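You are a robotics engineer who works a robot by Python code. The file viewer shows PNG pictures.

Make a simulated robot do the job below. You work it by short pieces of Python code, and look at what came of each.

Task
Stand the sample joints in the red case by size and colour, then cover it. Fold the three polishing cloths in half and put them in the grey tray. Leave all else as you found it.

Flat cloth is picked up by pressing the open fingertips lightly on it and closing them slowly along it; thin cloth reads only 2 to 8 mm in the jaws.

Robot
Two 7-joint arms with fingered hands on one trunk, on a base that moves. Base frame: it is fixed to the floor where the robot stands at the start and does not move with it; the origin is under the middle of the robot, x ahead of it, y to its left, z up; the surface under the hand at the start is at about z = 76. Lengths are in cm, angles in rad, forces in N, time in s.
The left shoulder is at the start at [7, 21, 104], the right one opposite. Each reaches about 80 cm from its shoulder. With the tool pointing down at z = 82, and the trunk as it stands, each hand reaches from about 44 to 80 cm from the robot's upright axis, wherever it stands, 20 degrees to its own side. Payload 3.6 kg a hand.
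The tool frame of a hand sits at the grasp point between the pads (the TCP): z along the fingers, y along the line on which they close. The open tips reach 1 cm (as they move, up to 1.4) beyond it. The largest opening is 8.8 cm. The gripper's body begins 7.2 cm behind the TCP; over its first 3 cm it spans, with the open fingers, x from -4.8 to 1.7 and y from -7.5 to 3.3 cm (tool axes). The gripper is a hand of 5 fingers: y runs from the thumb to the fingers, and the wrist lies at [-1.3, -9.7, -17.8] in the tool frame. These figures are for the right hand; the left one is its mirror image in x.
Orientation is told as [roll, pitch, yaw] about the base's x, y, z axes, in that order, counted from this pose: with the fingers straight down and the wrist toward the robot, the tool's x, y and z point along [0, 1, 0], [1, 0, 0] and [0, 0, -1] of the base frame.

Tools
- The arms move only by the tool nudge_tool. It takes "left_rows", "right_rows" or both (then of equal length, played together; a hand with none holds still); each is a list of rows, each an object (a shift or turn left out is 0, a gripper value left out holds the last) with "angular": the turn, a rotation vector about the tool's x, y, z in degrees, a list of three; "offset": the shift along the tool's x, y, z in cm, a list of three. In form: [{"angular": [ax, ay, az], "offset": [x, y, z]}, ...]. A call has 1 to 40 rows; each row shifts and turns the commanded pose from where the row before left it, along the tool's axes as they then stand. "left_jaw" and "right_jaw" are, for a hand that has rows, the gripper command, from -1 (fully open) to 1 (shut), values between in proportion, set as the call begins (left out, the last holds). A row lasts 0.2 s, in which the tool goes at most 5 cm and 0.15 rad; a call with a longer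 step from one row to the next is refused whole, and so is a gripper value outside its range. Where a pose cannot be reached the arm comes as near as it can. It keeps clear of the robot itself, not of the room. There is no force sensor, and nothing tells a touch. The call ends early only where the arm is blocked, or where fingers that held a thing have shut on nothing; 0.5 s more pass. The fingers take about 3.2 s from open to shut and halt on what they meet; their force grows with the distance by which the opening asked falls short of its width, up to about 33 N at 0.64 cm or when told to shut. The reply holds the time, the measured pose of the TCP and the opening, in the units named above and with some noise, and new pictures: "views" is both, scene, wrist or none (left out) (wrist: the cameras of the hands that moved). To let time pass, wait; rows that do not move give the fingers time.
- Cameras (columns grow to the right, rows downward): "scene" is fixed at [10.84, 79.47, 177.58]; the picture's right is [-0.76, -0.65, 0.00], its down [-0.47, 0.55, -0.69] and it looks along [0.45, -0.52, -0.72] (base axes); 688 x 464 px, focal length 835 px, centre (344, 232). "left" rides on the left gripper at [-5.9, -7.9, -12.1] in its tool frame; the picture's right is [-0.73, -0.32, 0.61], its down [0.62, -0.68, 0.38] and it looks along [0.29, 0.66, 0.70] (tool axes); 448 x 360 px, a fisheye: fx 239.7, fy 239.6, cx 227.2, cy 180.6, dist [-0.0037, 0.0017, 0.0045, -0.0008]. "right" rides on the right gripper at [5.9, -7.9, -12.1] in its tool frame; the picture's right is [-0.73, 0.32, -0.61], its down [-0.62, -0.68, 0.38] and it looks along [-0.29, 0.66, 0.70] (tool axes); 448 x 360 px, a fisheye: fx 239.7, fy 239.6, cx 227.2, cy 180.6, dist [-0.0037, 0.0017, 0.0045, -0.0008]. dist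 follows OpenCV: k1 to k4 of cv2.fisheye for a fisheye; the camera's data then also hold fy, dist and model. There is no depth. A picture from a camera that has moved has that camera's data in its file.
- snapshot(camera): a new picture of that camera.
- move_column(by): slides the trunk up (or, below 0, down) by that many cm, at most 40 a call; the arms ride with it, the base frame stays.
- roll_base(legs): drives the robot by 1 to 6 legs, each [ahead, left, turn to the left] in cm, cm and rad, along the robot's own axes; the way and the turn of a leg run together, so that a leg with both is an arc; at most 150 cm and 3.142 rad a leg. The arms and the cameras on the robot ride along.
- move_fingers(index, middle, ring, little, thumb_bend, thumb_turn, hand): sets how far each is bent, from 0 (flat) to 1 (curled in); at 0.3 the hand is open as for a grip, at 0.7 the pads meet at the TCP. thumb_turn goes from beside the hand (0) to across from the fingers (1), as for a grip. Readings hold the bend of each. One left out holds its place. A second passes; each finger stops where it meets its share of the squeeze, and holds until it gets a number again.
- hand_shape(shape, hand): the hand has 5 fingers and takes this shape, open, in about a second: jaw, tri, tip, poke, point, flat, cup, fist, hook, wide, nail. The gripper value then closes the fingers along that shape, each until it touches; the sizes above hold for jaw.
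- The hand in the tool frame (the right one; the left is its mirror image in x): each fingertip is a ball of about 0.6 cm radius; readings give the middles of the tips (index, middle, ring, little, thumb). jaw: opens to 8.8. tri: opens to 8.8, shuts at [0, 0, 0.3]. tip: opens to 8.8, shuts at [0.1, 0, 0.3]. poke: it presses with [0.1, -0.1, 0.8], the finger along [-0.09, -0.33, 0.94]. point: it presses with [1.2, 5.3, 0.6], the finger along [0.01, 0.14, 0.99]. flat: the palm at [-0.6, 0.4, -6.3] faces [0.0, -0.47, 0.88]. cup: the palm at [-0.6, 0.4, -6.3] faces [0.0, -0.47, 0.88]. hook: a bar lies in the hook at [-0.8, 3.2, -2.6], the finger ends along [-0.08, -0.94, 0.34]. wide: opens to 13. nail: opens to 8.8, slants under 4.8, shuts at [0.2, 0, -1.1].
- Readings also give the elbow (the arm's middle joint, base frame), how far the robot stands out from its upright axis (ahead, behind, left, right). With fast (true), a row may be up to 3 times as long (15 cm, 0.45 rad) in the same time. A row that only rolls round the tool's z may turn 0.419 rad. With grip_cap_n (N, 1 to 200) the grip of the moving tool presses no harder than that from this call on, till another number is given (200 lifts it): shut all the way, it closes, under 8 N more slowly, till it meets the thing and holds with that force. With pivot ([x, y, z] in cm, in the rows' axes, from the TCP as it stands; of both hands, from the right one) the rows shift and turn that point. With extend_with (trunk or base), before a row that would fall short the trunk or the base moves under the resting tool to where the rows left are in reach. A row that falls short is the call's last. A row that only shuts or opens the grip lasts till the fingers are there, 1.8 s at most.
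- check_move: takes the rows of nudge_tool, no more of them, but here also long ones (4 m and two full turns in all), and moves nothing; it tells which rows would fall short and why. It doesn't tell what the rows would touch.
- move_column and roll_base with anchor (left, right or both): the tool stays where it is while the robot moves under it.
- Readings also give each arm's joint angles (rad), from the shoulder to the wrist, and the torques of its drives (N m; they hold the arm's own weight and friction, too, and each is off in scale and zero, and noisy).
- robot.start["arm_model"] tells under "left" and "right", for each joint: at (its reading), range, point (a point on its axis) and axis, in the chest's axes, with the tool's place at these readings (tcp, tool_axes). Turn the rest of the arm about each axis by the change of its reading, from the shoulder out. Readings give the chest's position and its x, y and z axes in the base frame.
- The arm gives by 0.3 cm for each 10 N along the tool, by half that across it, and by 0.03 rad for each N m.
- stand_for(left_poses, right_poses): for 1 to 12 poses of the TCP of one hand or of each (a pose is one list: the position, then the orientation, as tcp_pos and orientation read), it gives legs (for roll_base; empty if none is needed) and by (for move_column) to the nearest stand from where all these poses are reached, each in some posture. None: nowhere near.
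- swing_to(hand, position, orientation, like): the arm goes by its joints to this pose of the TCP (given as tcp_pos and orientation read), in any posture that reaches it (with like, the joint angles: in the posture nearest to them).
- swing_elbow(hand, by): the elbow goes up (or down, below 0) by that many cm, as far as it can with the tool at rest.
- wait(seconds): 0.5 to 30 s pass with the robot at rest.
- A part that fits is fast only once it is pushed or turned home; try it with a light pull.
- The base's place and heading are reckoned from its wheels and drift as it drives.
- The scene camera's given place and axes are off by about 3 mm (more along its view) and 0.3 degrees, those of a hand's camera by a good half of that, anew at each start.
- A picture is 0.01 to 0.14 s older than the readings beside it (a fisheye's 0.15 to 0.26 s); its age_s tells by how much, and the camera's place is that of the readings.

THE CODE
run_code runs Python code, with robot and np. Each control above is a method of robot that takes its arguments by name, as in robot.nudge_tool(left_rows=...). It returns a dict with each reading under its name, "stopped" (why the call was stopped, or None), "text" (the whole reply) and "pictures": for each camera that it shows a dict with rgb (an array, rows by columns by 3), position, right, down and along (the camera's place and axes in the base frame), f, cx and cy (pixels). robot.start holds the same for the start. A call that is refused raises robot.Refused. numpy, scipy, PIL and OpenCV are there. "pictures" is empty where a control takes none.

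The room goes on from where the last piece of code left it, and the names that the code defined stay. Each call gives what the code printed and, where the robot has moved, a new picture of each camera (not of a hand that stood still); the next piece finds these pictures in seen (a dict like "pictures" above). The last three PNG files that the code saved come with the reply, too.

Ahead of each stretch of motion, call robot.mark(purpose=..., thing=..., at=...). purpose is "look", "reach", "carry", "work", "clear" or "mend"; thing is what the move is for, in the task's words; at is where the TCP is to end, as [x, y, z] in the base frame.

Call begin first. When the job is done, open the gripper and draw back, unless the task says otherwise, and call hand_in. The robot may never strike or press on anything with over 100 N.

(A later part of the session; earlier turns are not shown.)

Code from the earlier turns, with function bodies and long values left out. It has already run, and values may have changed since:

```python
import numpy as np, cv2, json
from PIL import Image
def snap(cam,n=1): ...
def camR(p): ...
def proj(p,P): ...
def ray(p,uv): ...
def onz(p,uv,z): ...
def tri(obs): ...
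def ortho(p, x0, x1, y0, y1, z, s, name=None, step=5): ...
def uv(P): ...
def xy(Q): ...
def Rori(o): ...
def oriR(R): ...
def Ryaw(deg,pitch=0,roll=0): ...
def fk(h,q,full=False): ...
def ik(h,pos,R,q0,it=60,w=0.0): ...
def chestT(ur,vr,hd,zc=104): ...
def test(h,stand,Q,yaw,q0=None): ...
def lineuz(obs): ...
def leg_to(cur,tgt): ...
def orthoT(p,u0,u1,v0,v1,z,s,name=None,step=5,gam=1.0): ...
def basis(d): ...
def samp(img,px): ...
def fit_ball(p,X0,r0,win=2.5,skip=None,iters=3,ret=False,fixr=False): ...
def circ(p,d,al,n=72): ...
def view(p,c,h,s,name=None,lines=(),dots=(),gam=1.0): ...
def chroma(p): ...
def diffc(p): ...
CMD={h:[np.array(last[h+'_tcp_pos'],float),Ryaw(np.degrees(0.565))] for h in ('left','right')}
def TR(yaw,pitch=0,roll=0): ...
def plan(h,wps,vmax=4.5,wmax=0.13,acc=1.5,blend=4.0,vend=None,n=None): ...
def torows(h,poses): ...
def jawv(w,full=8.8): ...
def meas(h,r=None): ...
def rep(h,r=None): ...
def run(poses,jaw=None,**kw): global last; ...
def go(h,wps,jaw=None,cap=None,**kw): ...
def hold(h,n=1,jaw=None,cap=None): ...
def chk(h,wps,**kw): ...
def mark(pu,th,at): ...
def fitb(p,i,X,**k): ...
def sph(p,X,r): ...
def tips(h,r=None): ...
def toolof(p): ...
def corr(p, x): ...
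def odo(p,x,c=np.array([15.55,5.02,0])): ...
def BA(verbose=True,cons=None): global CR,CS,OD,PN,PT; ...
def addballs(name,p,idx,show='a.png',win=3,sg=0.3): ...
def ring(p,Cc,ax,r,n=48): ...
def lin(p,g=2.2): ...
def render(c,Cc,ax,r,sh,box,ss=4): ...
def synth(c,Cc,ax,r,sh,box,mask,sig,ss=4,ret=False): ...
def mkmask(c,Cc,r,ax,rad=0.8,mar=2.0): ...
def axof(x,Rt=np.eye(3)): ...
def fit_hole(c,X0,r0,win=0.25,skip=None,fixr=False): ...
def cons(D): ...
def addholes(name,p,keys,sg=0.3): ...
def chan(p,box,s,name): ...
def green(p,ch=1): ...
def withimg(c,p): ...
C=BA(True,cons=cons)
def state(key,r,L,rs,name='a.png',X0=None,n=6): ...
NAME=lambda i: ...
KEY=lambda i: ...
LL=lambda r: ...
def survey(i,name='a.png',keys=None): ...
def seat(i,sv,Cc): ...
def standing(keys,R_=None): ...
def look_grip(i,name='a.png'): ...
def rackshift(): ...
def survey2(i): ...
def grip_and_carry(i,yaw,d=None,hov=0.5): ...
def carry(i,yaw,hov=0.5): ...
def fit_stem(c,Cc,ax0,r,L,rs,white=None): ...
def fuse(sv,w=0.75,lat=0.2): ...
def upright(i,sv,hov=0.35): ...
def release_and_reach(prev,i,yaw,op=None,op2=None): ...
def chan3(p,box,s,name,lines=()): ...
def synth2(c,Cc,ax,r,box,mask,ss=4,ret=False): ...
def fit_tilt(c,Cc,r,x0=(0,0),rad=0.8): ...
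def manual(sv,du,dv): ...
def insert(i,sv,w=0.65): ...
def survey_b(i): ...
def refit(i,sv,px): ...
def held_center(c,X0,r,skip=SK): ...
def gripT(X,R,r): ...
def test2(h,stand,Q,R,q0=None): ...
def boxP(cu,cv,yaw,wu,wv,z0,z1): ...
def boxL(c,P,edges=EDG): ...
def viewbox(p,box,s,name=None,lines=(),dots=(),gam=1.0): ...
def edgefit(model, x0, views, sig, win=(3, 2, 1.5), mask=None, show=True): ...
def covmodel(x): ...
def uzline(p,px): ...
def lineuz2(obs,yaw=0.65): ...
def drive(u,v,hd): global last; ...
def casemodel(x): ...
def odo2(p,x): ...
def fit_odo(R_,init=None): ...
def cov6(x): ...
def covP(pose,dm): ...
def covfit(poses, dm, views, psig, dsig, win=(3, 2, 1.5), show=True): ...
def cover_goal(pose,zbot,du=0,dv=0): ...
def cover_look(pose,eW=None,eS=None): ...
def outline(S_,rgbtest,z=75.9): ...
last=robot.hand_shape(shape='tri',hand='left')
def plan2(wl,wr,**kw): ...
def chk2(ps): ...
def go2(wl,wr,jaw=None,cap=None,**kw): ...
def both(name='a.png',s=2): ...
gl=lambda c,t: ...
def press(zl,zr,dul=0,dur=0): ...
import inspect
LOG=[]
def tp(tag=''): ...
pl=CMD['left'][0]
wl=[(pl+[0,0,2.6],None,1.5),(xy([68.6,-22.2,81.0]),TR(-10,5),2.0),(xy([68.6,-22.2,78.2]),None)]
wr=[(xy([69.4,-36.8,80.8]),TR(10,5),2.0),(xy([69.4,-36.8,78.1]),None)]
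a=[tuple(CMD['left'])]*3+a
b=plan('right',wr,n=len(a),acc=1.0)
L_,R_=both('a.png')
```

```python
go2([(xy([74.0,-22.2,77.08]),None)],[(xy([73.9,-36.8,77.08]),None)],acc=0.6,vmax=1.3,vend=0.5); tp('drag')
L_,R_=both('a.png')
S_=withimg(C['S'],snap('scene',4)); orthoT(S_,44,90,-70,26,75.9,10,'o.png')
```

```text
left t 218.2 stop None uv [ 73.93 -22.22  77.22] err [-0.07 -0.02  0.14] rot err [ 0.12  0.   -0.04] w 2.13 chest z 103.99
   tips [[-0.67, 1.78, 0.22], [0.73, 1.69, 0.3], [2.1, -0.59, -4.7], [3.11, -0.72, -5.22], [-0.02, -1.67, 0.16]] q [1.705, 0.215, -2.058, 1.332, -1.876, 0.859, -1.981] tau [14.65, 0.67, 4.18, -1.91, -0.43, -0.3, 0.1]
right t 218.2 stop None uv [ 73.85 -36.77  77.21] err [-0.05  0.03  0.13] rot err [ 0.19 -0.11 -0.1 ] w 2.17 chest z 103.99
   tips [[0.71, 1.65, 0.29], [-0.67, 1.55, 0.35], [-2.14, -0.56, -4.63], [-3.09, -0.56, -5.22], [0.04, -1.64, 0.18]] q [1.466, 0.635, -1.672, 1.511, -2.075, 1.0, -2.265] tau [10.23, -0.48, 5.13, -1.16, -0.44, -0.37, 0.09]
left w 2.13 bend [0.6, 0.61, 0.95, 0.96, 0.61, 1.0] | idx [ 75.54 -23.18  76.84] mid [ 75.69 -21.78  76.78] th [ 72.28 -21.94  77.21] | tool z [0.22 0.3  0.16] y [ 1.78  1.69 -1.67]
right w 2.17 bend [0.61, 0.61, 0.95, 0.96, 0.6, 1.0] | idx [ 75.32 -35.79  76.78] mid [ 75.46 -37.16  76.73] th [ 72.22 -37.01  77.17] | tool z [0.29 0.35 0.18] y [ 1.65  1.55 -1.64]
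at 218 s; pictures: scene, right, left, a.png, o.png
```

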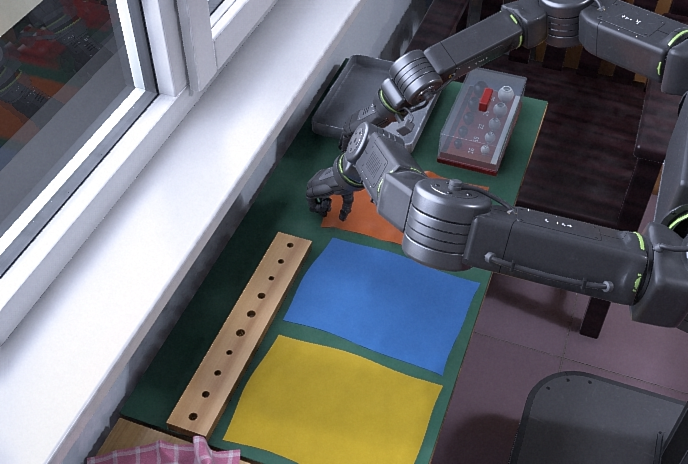

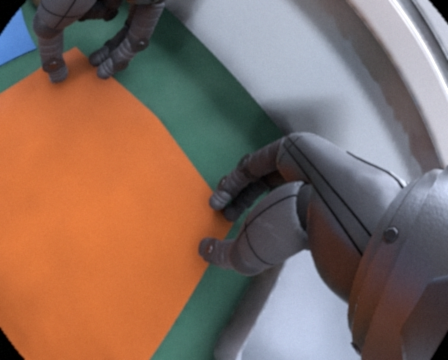

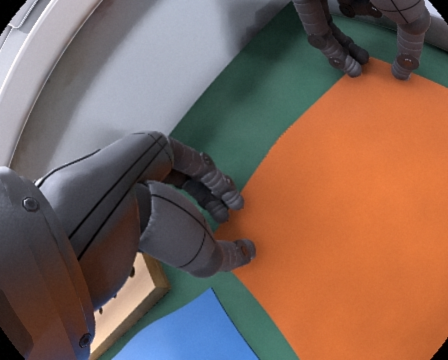

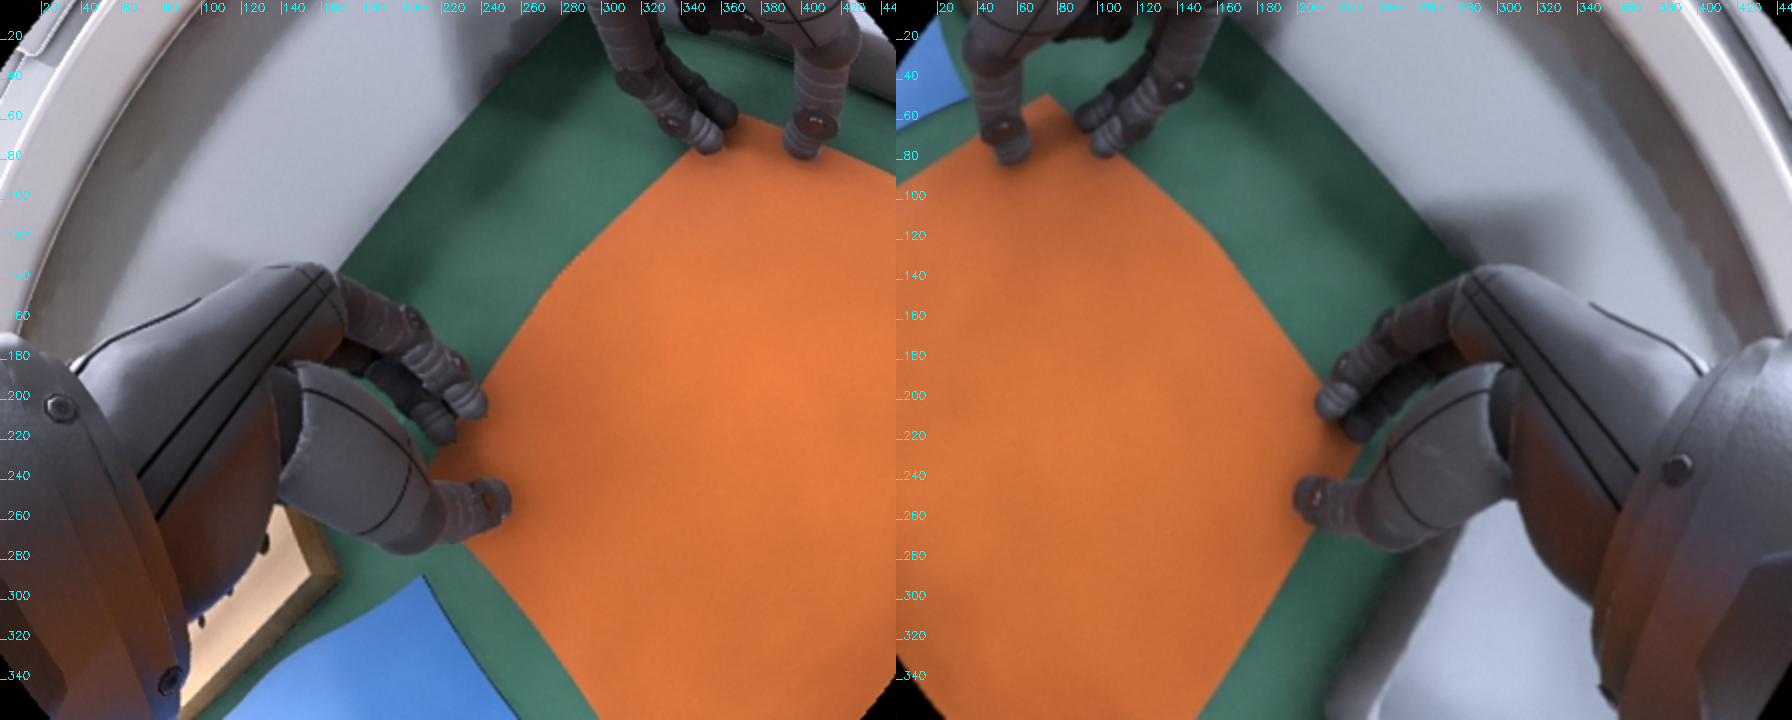

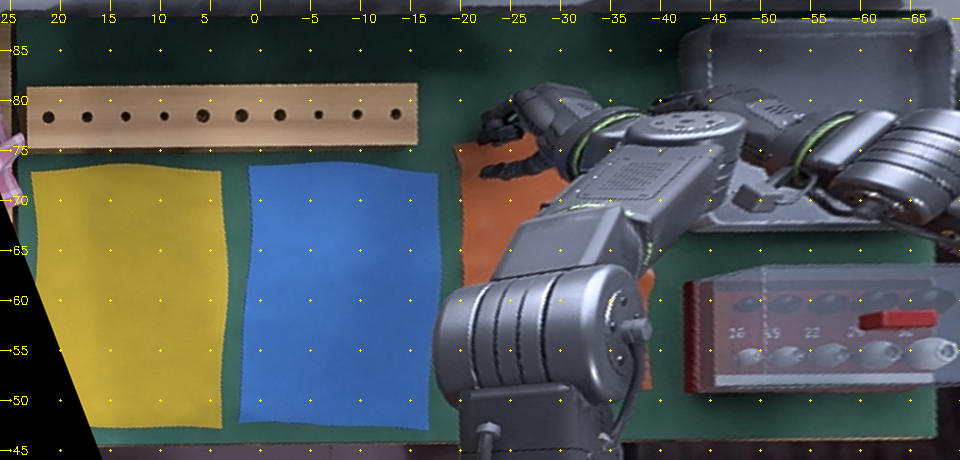

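```python
S_=withimg(C['S'],snap('scene',8)); viewbox(S_,(300,130,520,290),6,'s.png')
orthoT(R_,52,82,-44,-14,76.1,22,'a.png',step=2); orthoT(L_,52,82,-44,-14,76.1,22,'b.png',step=2)
Image.fromarray(np.hstack([np.array(Image.open('b.png')),np.array(Image.open('a.png'))])).save('c.png')
viewbox(S_,(300,130,520,290),6,'s.png')
```

```text
at 218 s; pictures: b.png, c.png, s.png
```

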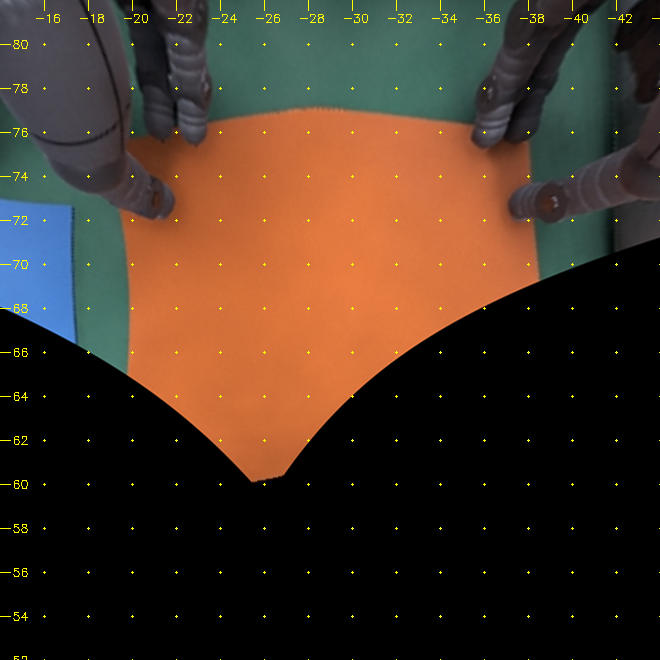

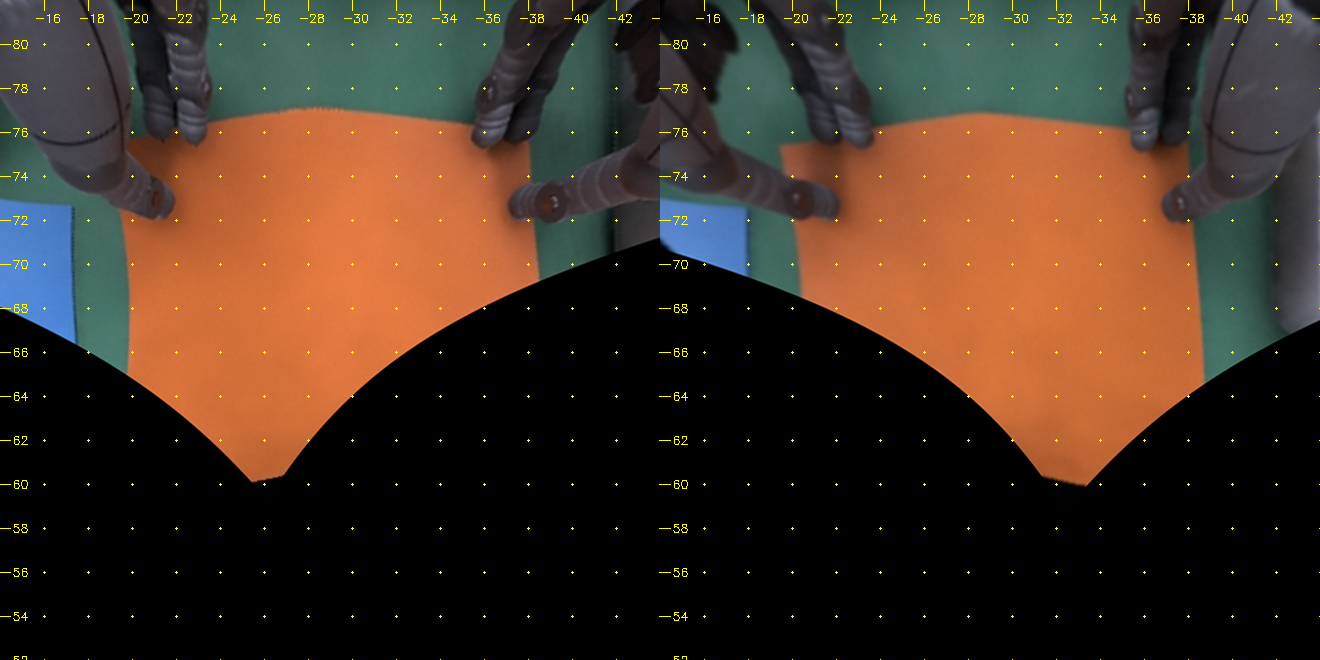

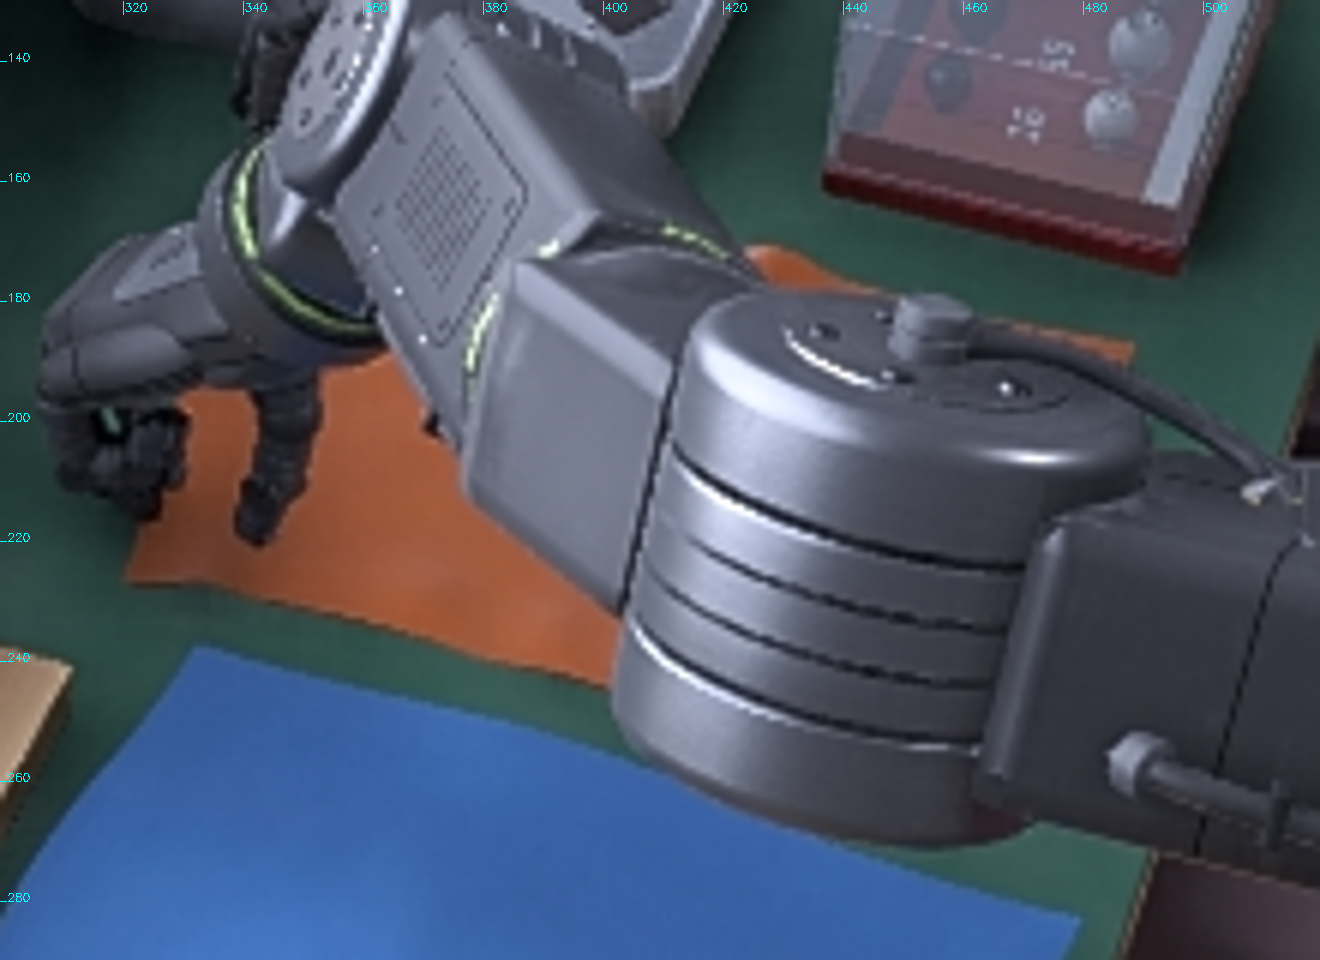

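```python
mark('reach','orange polishing cloth',xy([63.6,-36.7,77.0]))
wl=[(xy([73.8,-22.2,79.6]),None,1.5),(xy([63.0,-22.2,80.2]),TR(-10,0),2.0),(xy([63.0,-22.2,78.2]),None)]
wr=[(xy([73.7,-36.8,79.6]),None,1.5),(xy([63.6,-36.7,80.2]),TR(10,0),2.0),(xy([63.6,-36.7,78.2]),None)]
go2(wl,wr,jaw=jawv(6.0),acc=1.0); tp('free w6')
L_,R_=both('a.png')
orthoT(R_,48,80,-44,-14,76.1,22,'a1.png',step=2); orthoT(L_,48,80,-44,-14,76.1,22,'b.png',step=2)
Image.fromarray(np.hstack([np.array(Image.open('b.png')),np.array(Image.open('a1.png'))])).save('c.png')
S_=withimg(C['S'],snap('scene',4)); orthoT(S_,44,90,-70,26,75.9,10,'o.png'); both('a.png');
```

```text
left t 220.4 stop None uv [ 62.99 -22.22  78.24] err [-0.01 -0.02  0.04] rot err [0.11 0.02 0.08] w 5.98 chest z 103.94
   tips [[-0.7, 3.57, 0.29], [0.72, 3.57, 0.27], [2.1, -0.59, -4.7], [3.11, -0.72, -5.22], [-0.03, -3.71, 0.22]] q [1.827, 0.339, -2.115, 1.918, -2.234, 1.026, -1.435] tau [13.01, 0.93, 4.75, -1.34, -0.36, -0.04, 0.0]
right t 220.4 stop None uv [ 63.6  -36.66  78.18] err [-0.    0.04 -0.02] rot err [-0.   -0.   -0.21] w 6.05 chest z 103.94
   tips [[0.68, 3.63, 0.24], [-0.81, 3.54, 0.35], [-2.14, -0.56, -4.63], [-3.09, -0.56, -5.22], [-0.01, -3.71, 0.33]] q [1.456, 0.864, -1.698, 2.056, -2.353, 1.134, -1.916] tau [8.43, 0.28, 6.2, 0.54, -0.52, -0.33, 0.08]
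left w 5.98 bend [0.42, 0.43, 0.95, 0.96, 0.43, 0.99] | idx [ 66.38 -23.53  77.95] mid [ 66.63 -22.13  77.97] th [ 59.33 -21.61  78.02] | tool z [0.29 0.27 0.22] y [ 3.57  3.57 -3.71]
right w 6.05 bend [0.43, 0.43, 0.95, 0.96, 0.42, 0.99] | idx [ 67.06 -35.37  77.94] mid [ 67.22 -36.86  77.83] th [ 59.94 -37.3   77.85] | tool z [0.24 0.35 0.33] y [ 3.63  3.54 -3.71]
at 220 s; pictures: scene, right, left, c.png, o.png, a.png
```

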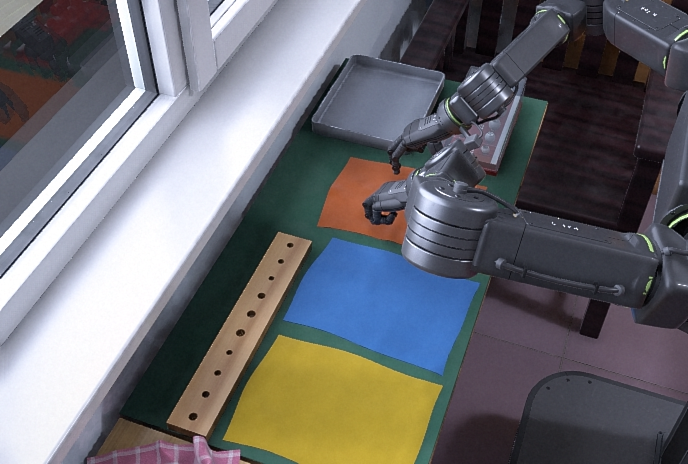

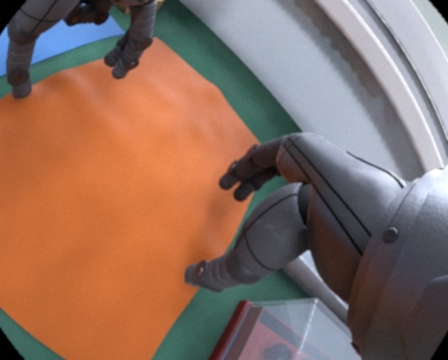

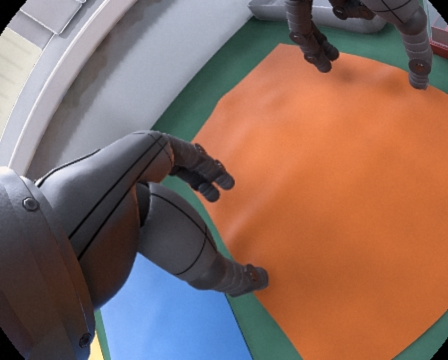

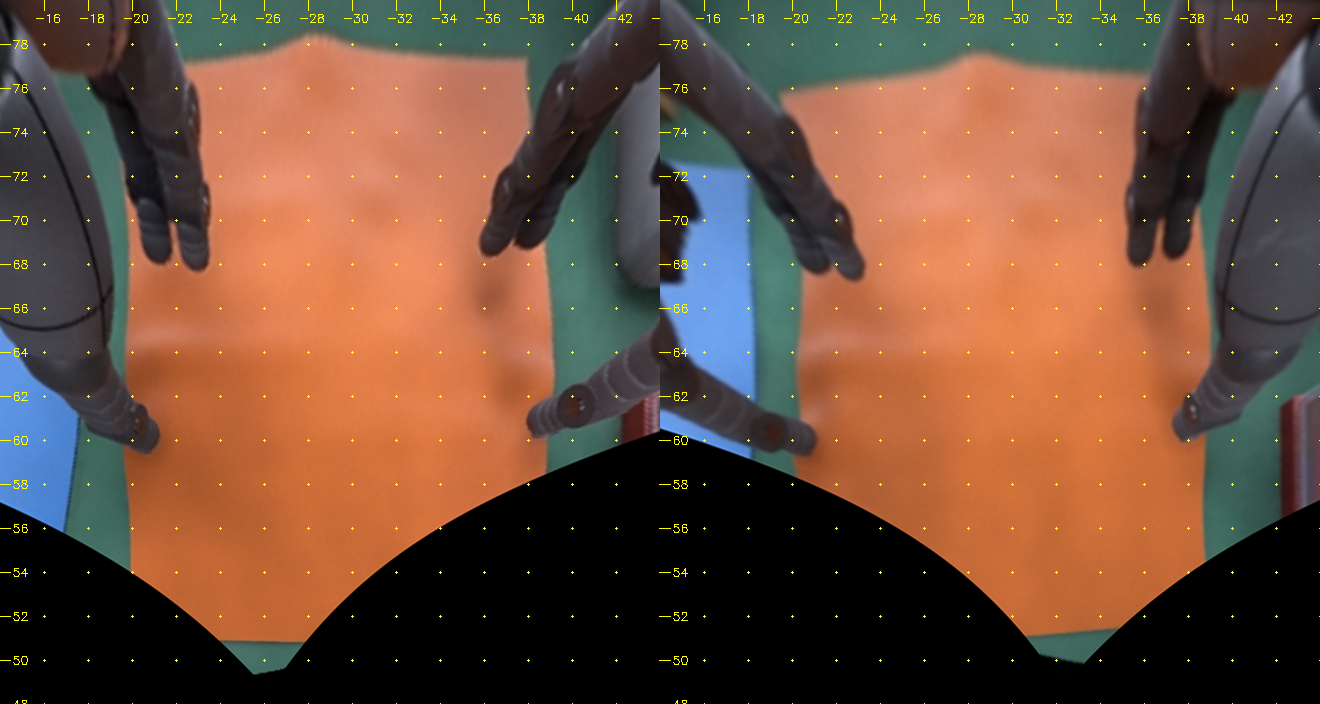

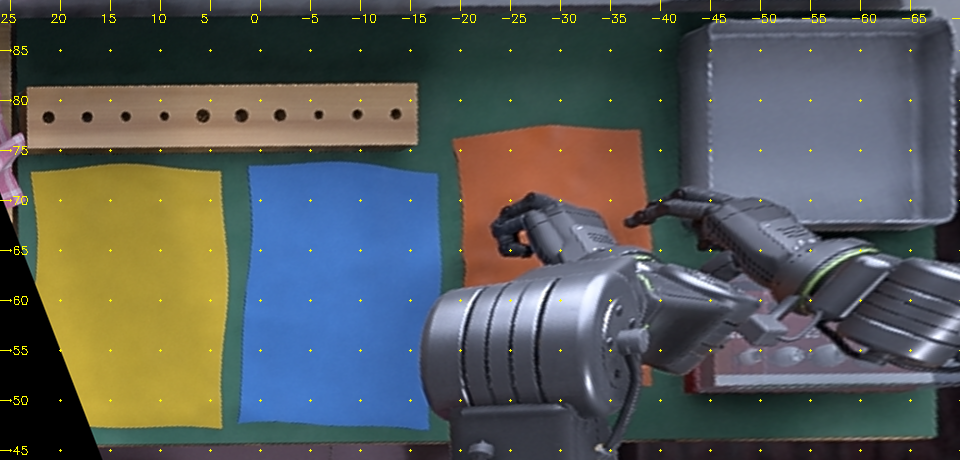

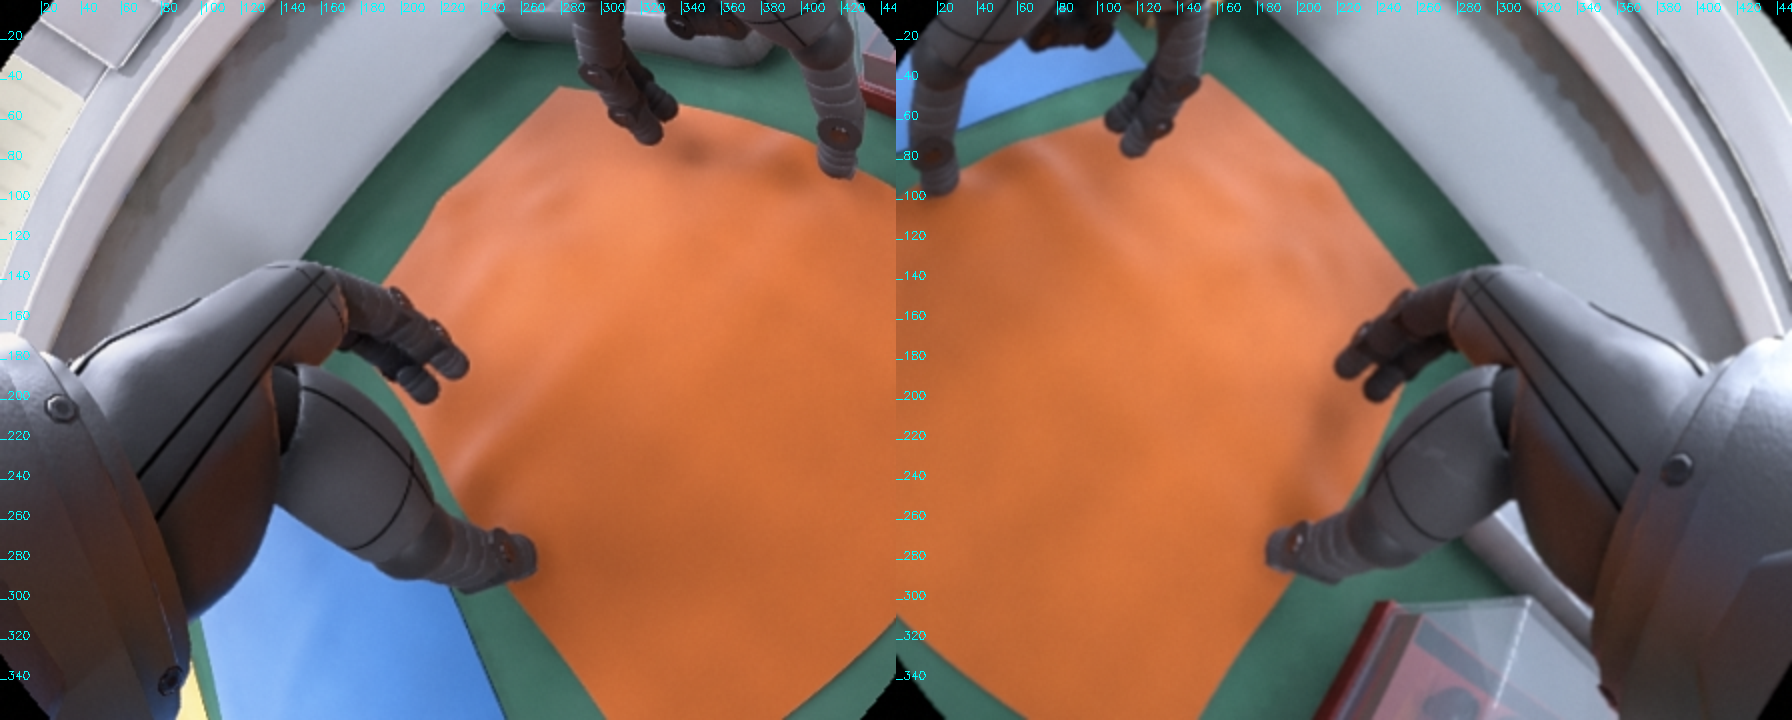

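```python
go2([(xy([63.4,-22.3,76.85]),None)],[(xy([64.0,-36.7,76.85]),None)],acc=0.6,vend=0.3); tp('press w6')
def edges(name=None):
    global L_,R_,S_
    L_=snap('left',2); R_=corr(snap('right',2),CR); S_=withimg(C['S'],snap('scene',3))
    return L_,R_,S_
def edge_u(p,v,u0,u1,z=76.1):
    us=np.arange(u0,u1,0.02); out=[]
    for vv in np.atleast_1d(v):
        px=proj(p,xy(np.stack([us,np.full_like(us,vv),np.full_like(us,z)],-1))).astype(np.float32)
        ok=(px[:,0]>0)&(px[:,0]<p['rgb'].shape[1]-1)&(px[:,1]>0)&(px[:,1]<p['rgb'].shape[0]-1)
        c=cv2.remap(p['rgb'],px[None,:,0],px[None,:,1],cv2.INTER_LINEAR)[0].astype(float)
        s=CS(c); g=np.abs(np.gradient(cv2.GaussianBlur(s[None],(0,0),6)[0])); g[~cv2.erode(ok.astype(np.uint8)[None],np.ones((1,25),np.uint8))[0].astype(bool)]=0
        out.append(round(us[g.argmax()],2) if g.max()>0.3 else None)
    return out
CS=lambda c:c[...,0]-c[...,1]
def erep():
    edges()
    print('near L',edge_u(L_,[-24.5,-26,-27.5],48,58),'near R',edge_u(R_,[-31,-32.5,-34],48,58),'far S',edge_u(S_,[-21,-22.5,-29,-35.5,-37],71,80))
erep()
```

```text
left t 221.5 stop None uv [ 63.37 -22.28  77.06] err [-0.03  0.02  0.21] rot err [ 0.13 -0.09  0.08] w 5.98 chest z 103.96
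   tips [[-0.7, 3.57, 0.29], [0.72, 3.57, 0.27], [2.1, -0.59, -4.7], [3.11, -0.72, -5.22], [0.09, -3.71, 0.21]] q [1.798, 0.328, -2.124, 1.888, -2.26, 1.012, -1.431] tau [12.05, -0.25, 4.03, -1.07, -0.3, -0.13, 0.03]
right t 221.5 stop None uv [ 63.94 -36.66  77.05] err [-0.06  0.04  0.2 ] rot err [-0.1  -0.06 -0.21] w 6.05 chest z 103.96
   tips [[0.68, 3.63, 0.24], [-0.81, 3.54, 0.35], [-2.14, -0.56, -4.63], [-3.09, -0.56, -5.22], [-0.01, -3.71, 0.33]] q [1.431, 0.852, -1.705, 2.028, -2.377, 1.112, -1.916] tau [6.83, 0.03, 3.47, -0.56, 0.0, 0.12, -0.06]
left w 5.98 bend [0.42, 0.43, 0.95, 0.96, 0.43, 0.99] | idx [ 66.77 -23.58  76.78] mid [ 67.01 -22.18  76.8 ] th [ 59.73 -21.55  76.84] | tool z [0.29 0.27 0.21] y [ 3.57  3.57 -3.71]
right w 6.05 bend [0.43, 0.43, 0.95, 0.96, 0.42, 0.99] | idx [ 67.4  -35.37  76.81] mid [ 67.56 -36.86  76.7 ] th [ 60.28 -37.3   76.72] | tool z [0.24 0.35 0.33] y [ 3.63  3.54 -3.71]
near L [None, np.float64(50.82), np.float64(51.38)] near R [np.float64(51.68), np.float64(51.28), np.float64(51.7)] far S [np.float64(76.32), np.float64(76.54), np.float64(77.44), np.float64(76.96), np.float64(76.96)]
at 221 s; pictures: scene, right, left
```

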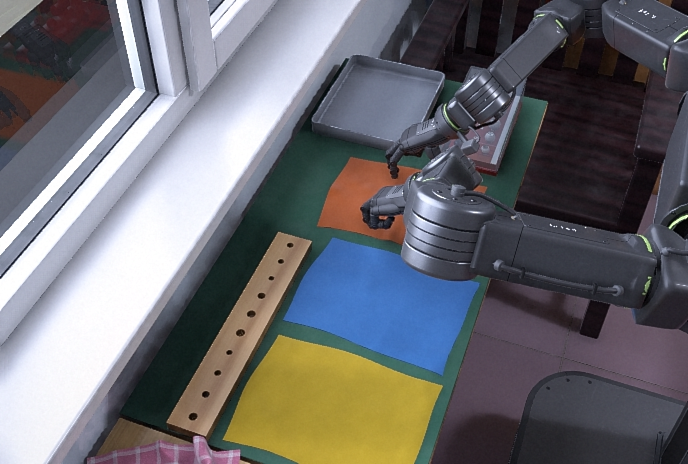

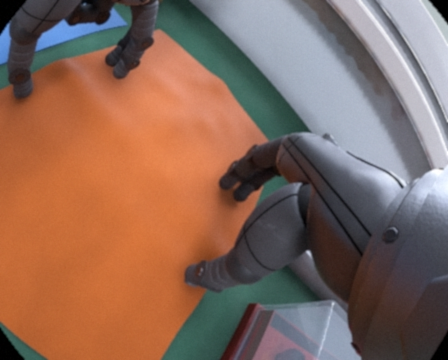

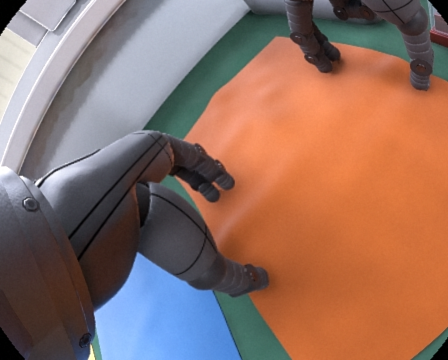

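```python
def cstep(w,z=None,pitch=None,cap=None,n=2):
    ps={}
    for h,yw in (('left',-10),('right',10)):
        p=CMD[h][0].copy(); R=CMD[h][1]
        if z is not None: p[2]=z[h] if isinstance(z,dict) else z
        if pitch is not None: R=TR(yw,pitch[h] if isinstance(pitch,dict) else pitch)
        ps[h]=plan(h,[(p+[0,0,1e-4],R)],n=n)
    run(ps,jawv(w),**({} if cap is None else {'grip_cap_n':cap})); tp('close %g'%w)
cstep(4.4,76.8); erep()
Image.fromarray(np.hstack([viewbox(L_,(0,0,448,360),2),viewbox(R_,(0,0,448,360),2)])).save('a.png')
```

```text
left t 223.5 stop None uv [ 63.48 -22.3   76.99] err [0.08 0.   0.19] rot err [ 0.15 -0.21  0.08] w 2.38 chest z 103.95
   tips [[-0.63, 1.5, 0.29], [0.74, 2.01, 0.15], [2.11, -0.58, -5.14], [2.95, -0.64, -5.76], [0.02, -1.27, 0.11]] q [1.796, 0.328, -2.124, 1.887, -2.264, 1.012, -1.429] tau [10.8, -0.71, 3.66, -0.09, 0.24, -0.15, -0.02]
right t 223.5 stop None uv [ 64.08 -36.72  77.01] err [ 0.08 -0.02  0.21] rot err [ 0.11 -0.2  -0.21] w 2.42 chest z 103.95
   tips [[0.61, 1.54, 0.31], [-0.64, 1.94, 0.22], [-2.13, -0.57, -5.24], [-3.04, -0.59, -5.68], [0.07, -1.34, 0.07]] q [1.431, 0.853, -1.705, 2.026, -2.381, 1.11, -1.915] tau [7.09, 0.12, 3.2, 1.28, 0.49, 0.07, -0.06]
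left w 2.38 bend [0.62, 0.59, 1.0, 1.0, 0.61, 1.0] | idx [ 64.85 -23.18  76.7 ] mid [ 65.59 -21.91  76.85] th [ 62.24 -22.06  76.87] | tool z [0.29 0.15 0.11] y [ 1.5   2.01 -1.27]
right w 2.42 bend [0.62, 0.58, 0.99, 1.0, 0.6, 1.0] | idx [ 65.49 -35.86  76.71] mid [ 66.1  -37.02  76.8 ] th [ 62.74 -36.88  76.93] | tool z [0.31 0.22 0.07] y [ 1.54  1.94 -1.34]
near L [np.float64(52.6), np.float64(52.64), np.float64(52.68)] near R [np.float64(53.2), np.float64(53.46), np.float64(53.76)] far S [np.float64(76.1), np.float64(76.28), np.float64(76.82), np.float64(76.1), np.float64(75.96)]
at 224 s; pictures: scene, right, left, a.png
```

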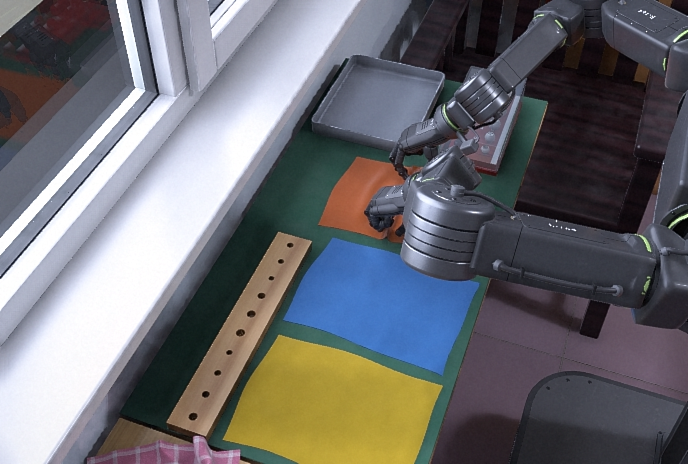

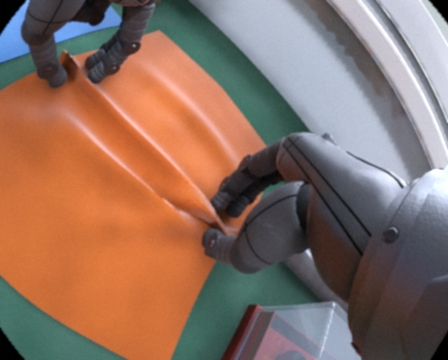

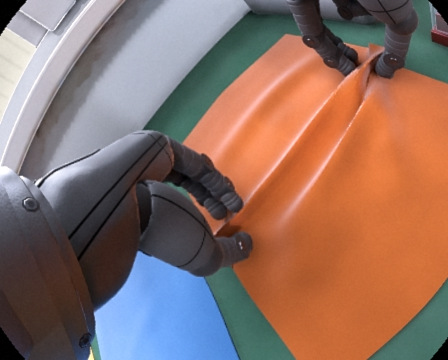

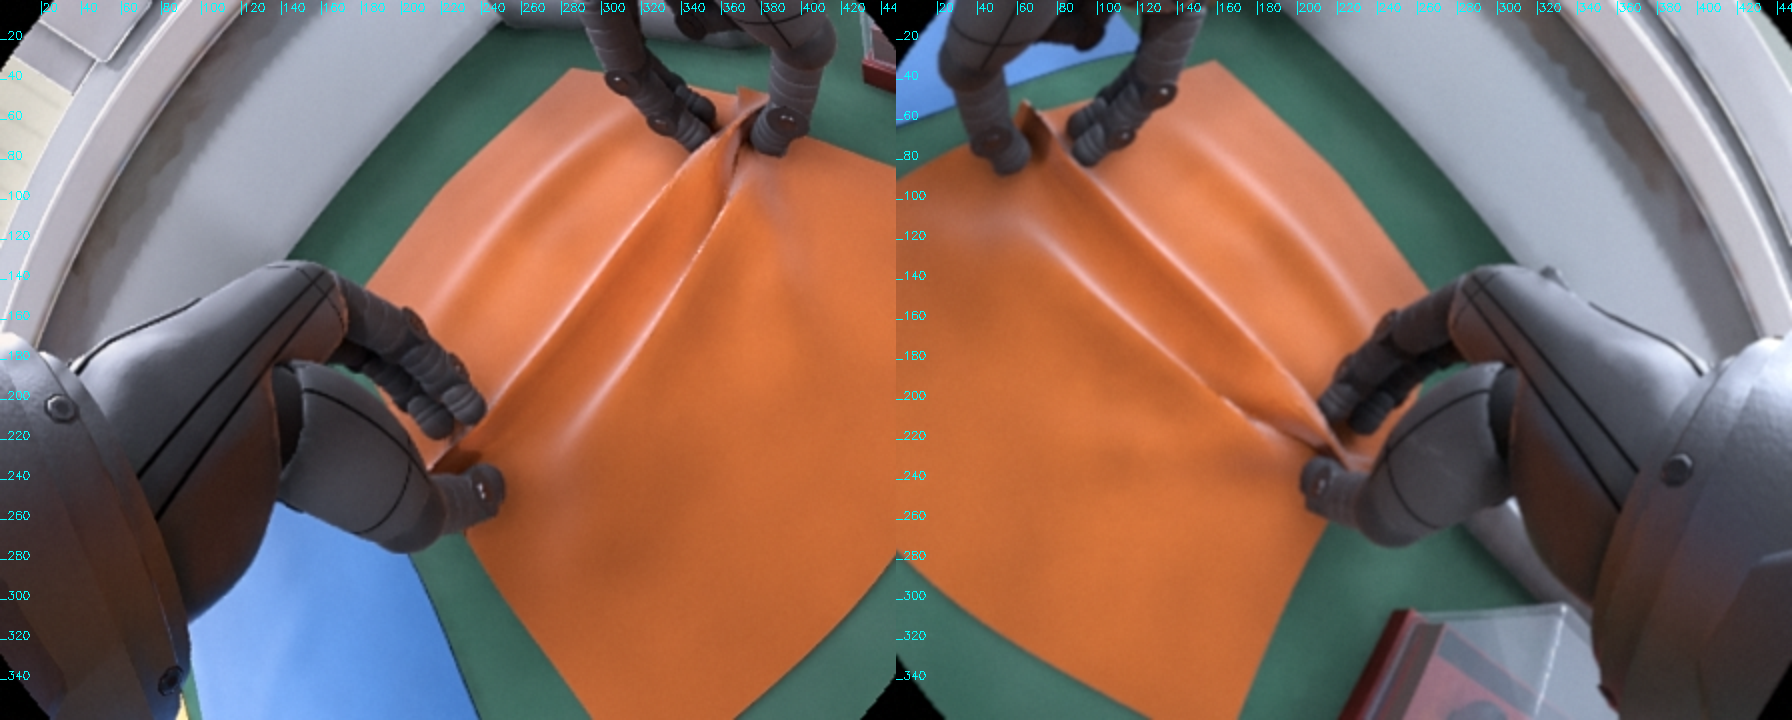

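```python
L_=snap('left',8); R_=corr(snap('right',8),CR)
a=viewbox(L_,(310,10,438,138),7,gam=0.8); b=viewbox(R_,(20,10,148,138),7,gam=0.8)
Image.fromarray(np.hstack([a,b])).save('a.png')
orthoT(R_,48,80,-44,-14,76.1,22,'a1.png',step=2); orthoT(L_,48,80,-44,-14,76.1,22,'b.png',step=2)
Image.fromarray(np.hstack([np.array(Image.open('b.png')),np.array(Image.open('a1.png'))])).save('c.png')
S_=withimg(C['S'],snap('scene',8)); viewbox(S_,(300,130,520,290),6,'s.png')
Image.fromarray(np.hstack([a,b])).save('a.png')
print(last['text'])
```

```text
clock: 223.5
left_tcp_pos: [67.28, 0.76, 76.99]
left_orientation: [0.002, -0.004, 0.176]
left_width: 2.38
left_shape: tri
left_bend: [0.62, 0.59, 1.0, 1.0, 0.61, 1.0]
left_fingertips: [[-0.63, 1.5, 0.29], [0.74, 2.01, 0.15], [2.11, -0.58, -5.14], [2.95, -0.64, -5.76], [0.02, -1.27, 0.11]]
left_joint angles: [1.796, 0.328, -2.124, 1.887, -2.264, 1.012, -1.429]
left_joint torques: [10.8, -0.71, 3.66, -0.09, 0.24, -0.15, -0.02]
left_elbow: [43.8, 22.0, 109.1]
right_tcp_pos: [72.77, -12.59, 77.01]
right_orientation: [0.0, -0.004, 0.52]
right_width: 2.42
right_shape: tri
right_bend: [0.62, 0.58, 0.99, 1.0, 0.6, 1.0]
right_fingertips: [[0.61, 1.54, 0.31], [-0.64, 1.94, 0.22], [-2.13, -0.57, -5.24], [-3.04, -0.59, -5.68], [0.07, -1.34, 0.07]]
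right_joint angles: [1.431, 0.853, -1.705, 2.026, -2.381, 1.11, -1.915]
right_joint torques: [7.09, 0.12, 3.2, 1.28, 0.49, 0.07, -0.06]
right_elbow: [61.1, -47.1, 100.5]
left joints allow a turn about the tool's z of: [0.698, -1.745]
right joints allow a turn about the tool's z of: [1.92, -0.698]
trunk travel left (down, up): [-57.6, 36.4]
robot x, y, heading: [19.23, -17.27, 0.345]
stands out: [57.0, 27.0, 35.0, 49.0]
chest position: [19.62, -17.29, 103.95]
chest axes: [[0.9396, 0.3423, -0.0027], [-0.3423, 0.9396, 0.0005], [0.0027, 0.0004, 1.0]]
at 224 s; pictures: c.png, s.png, a.png
```

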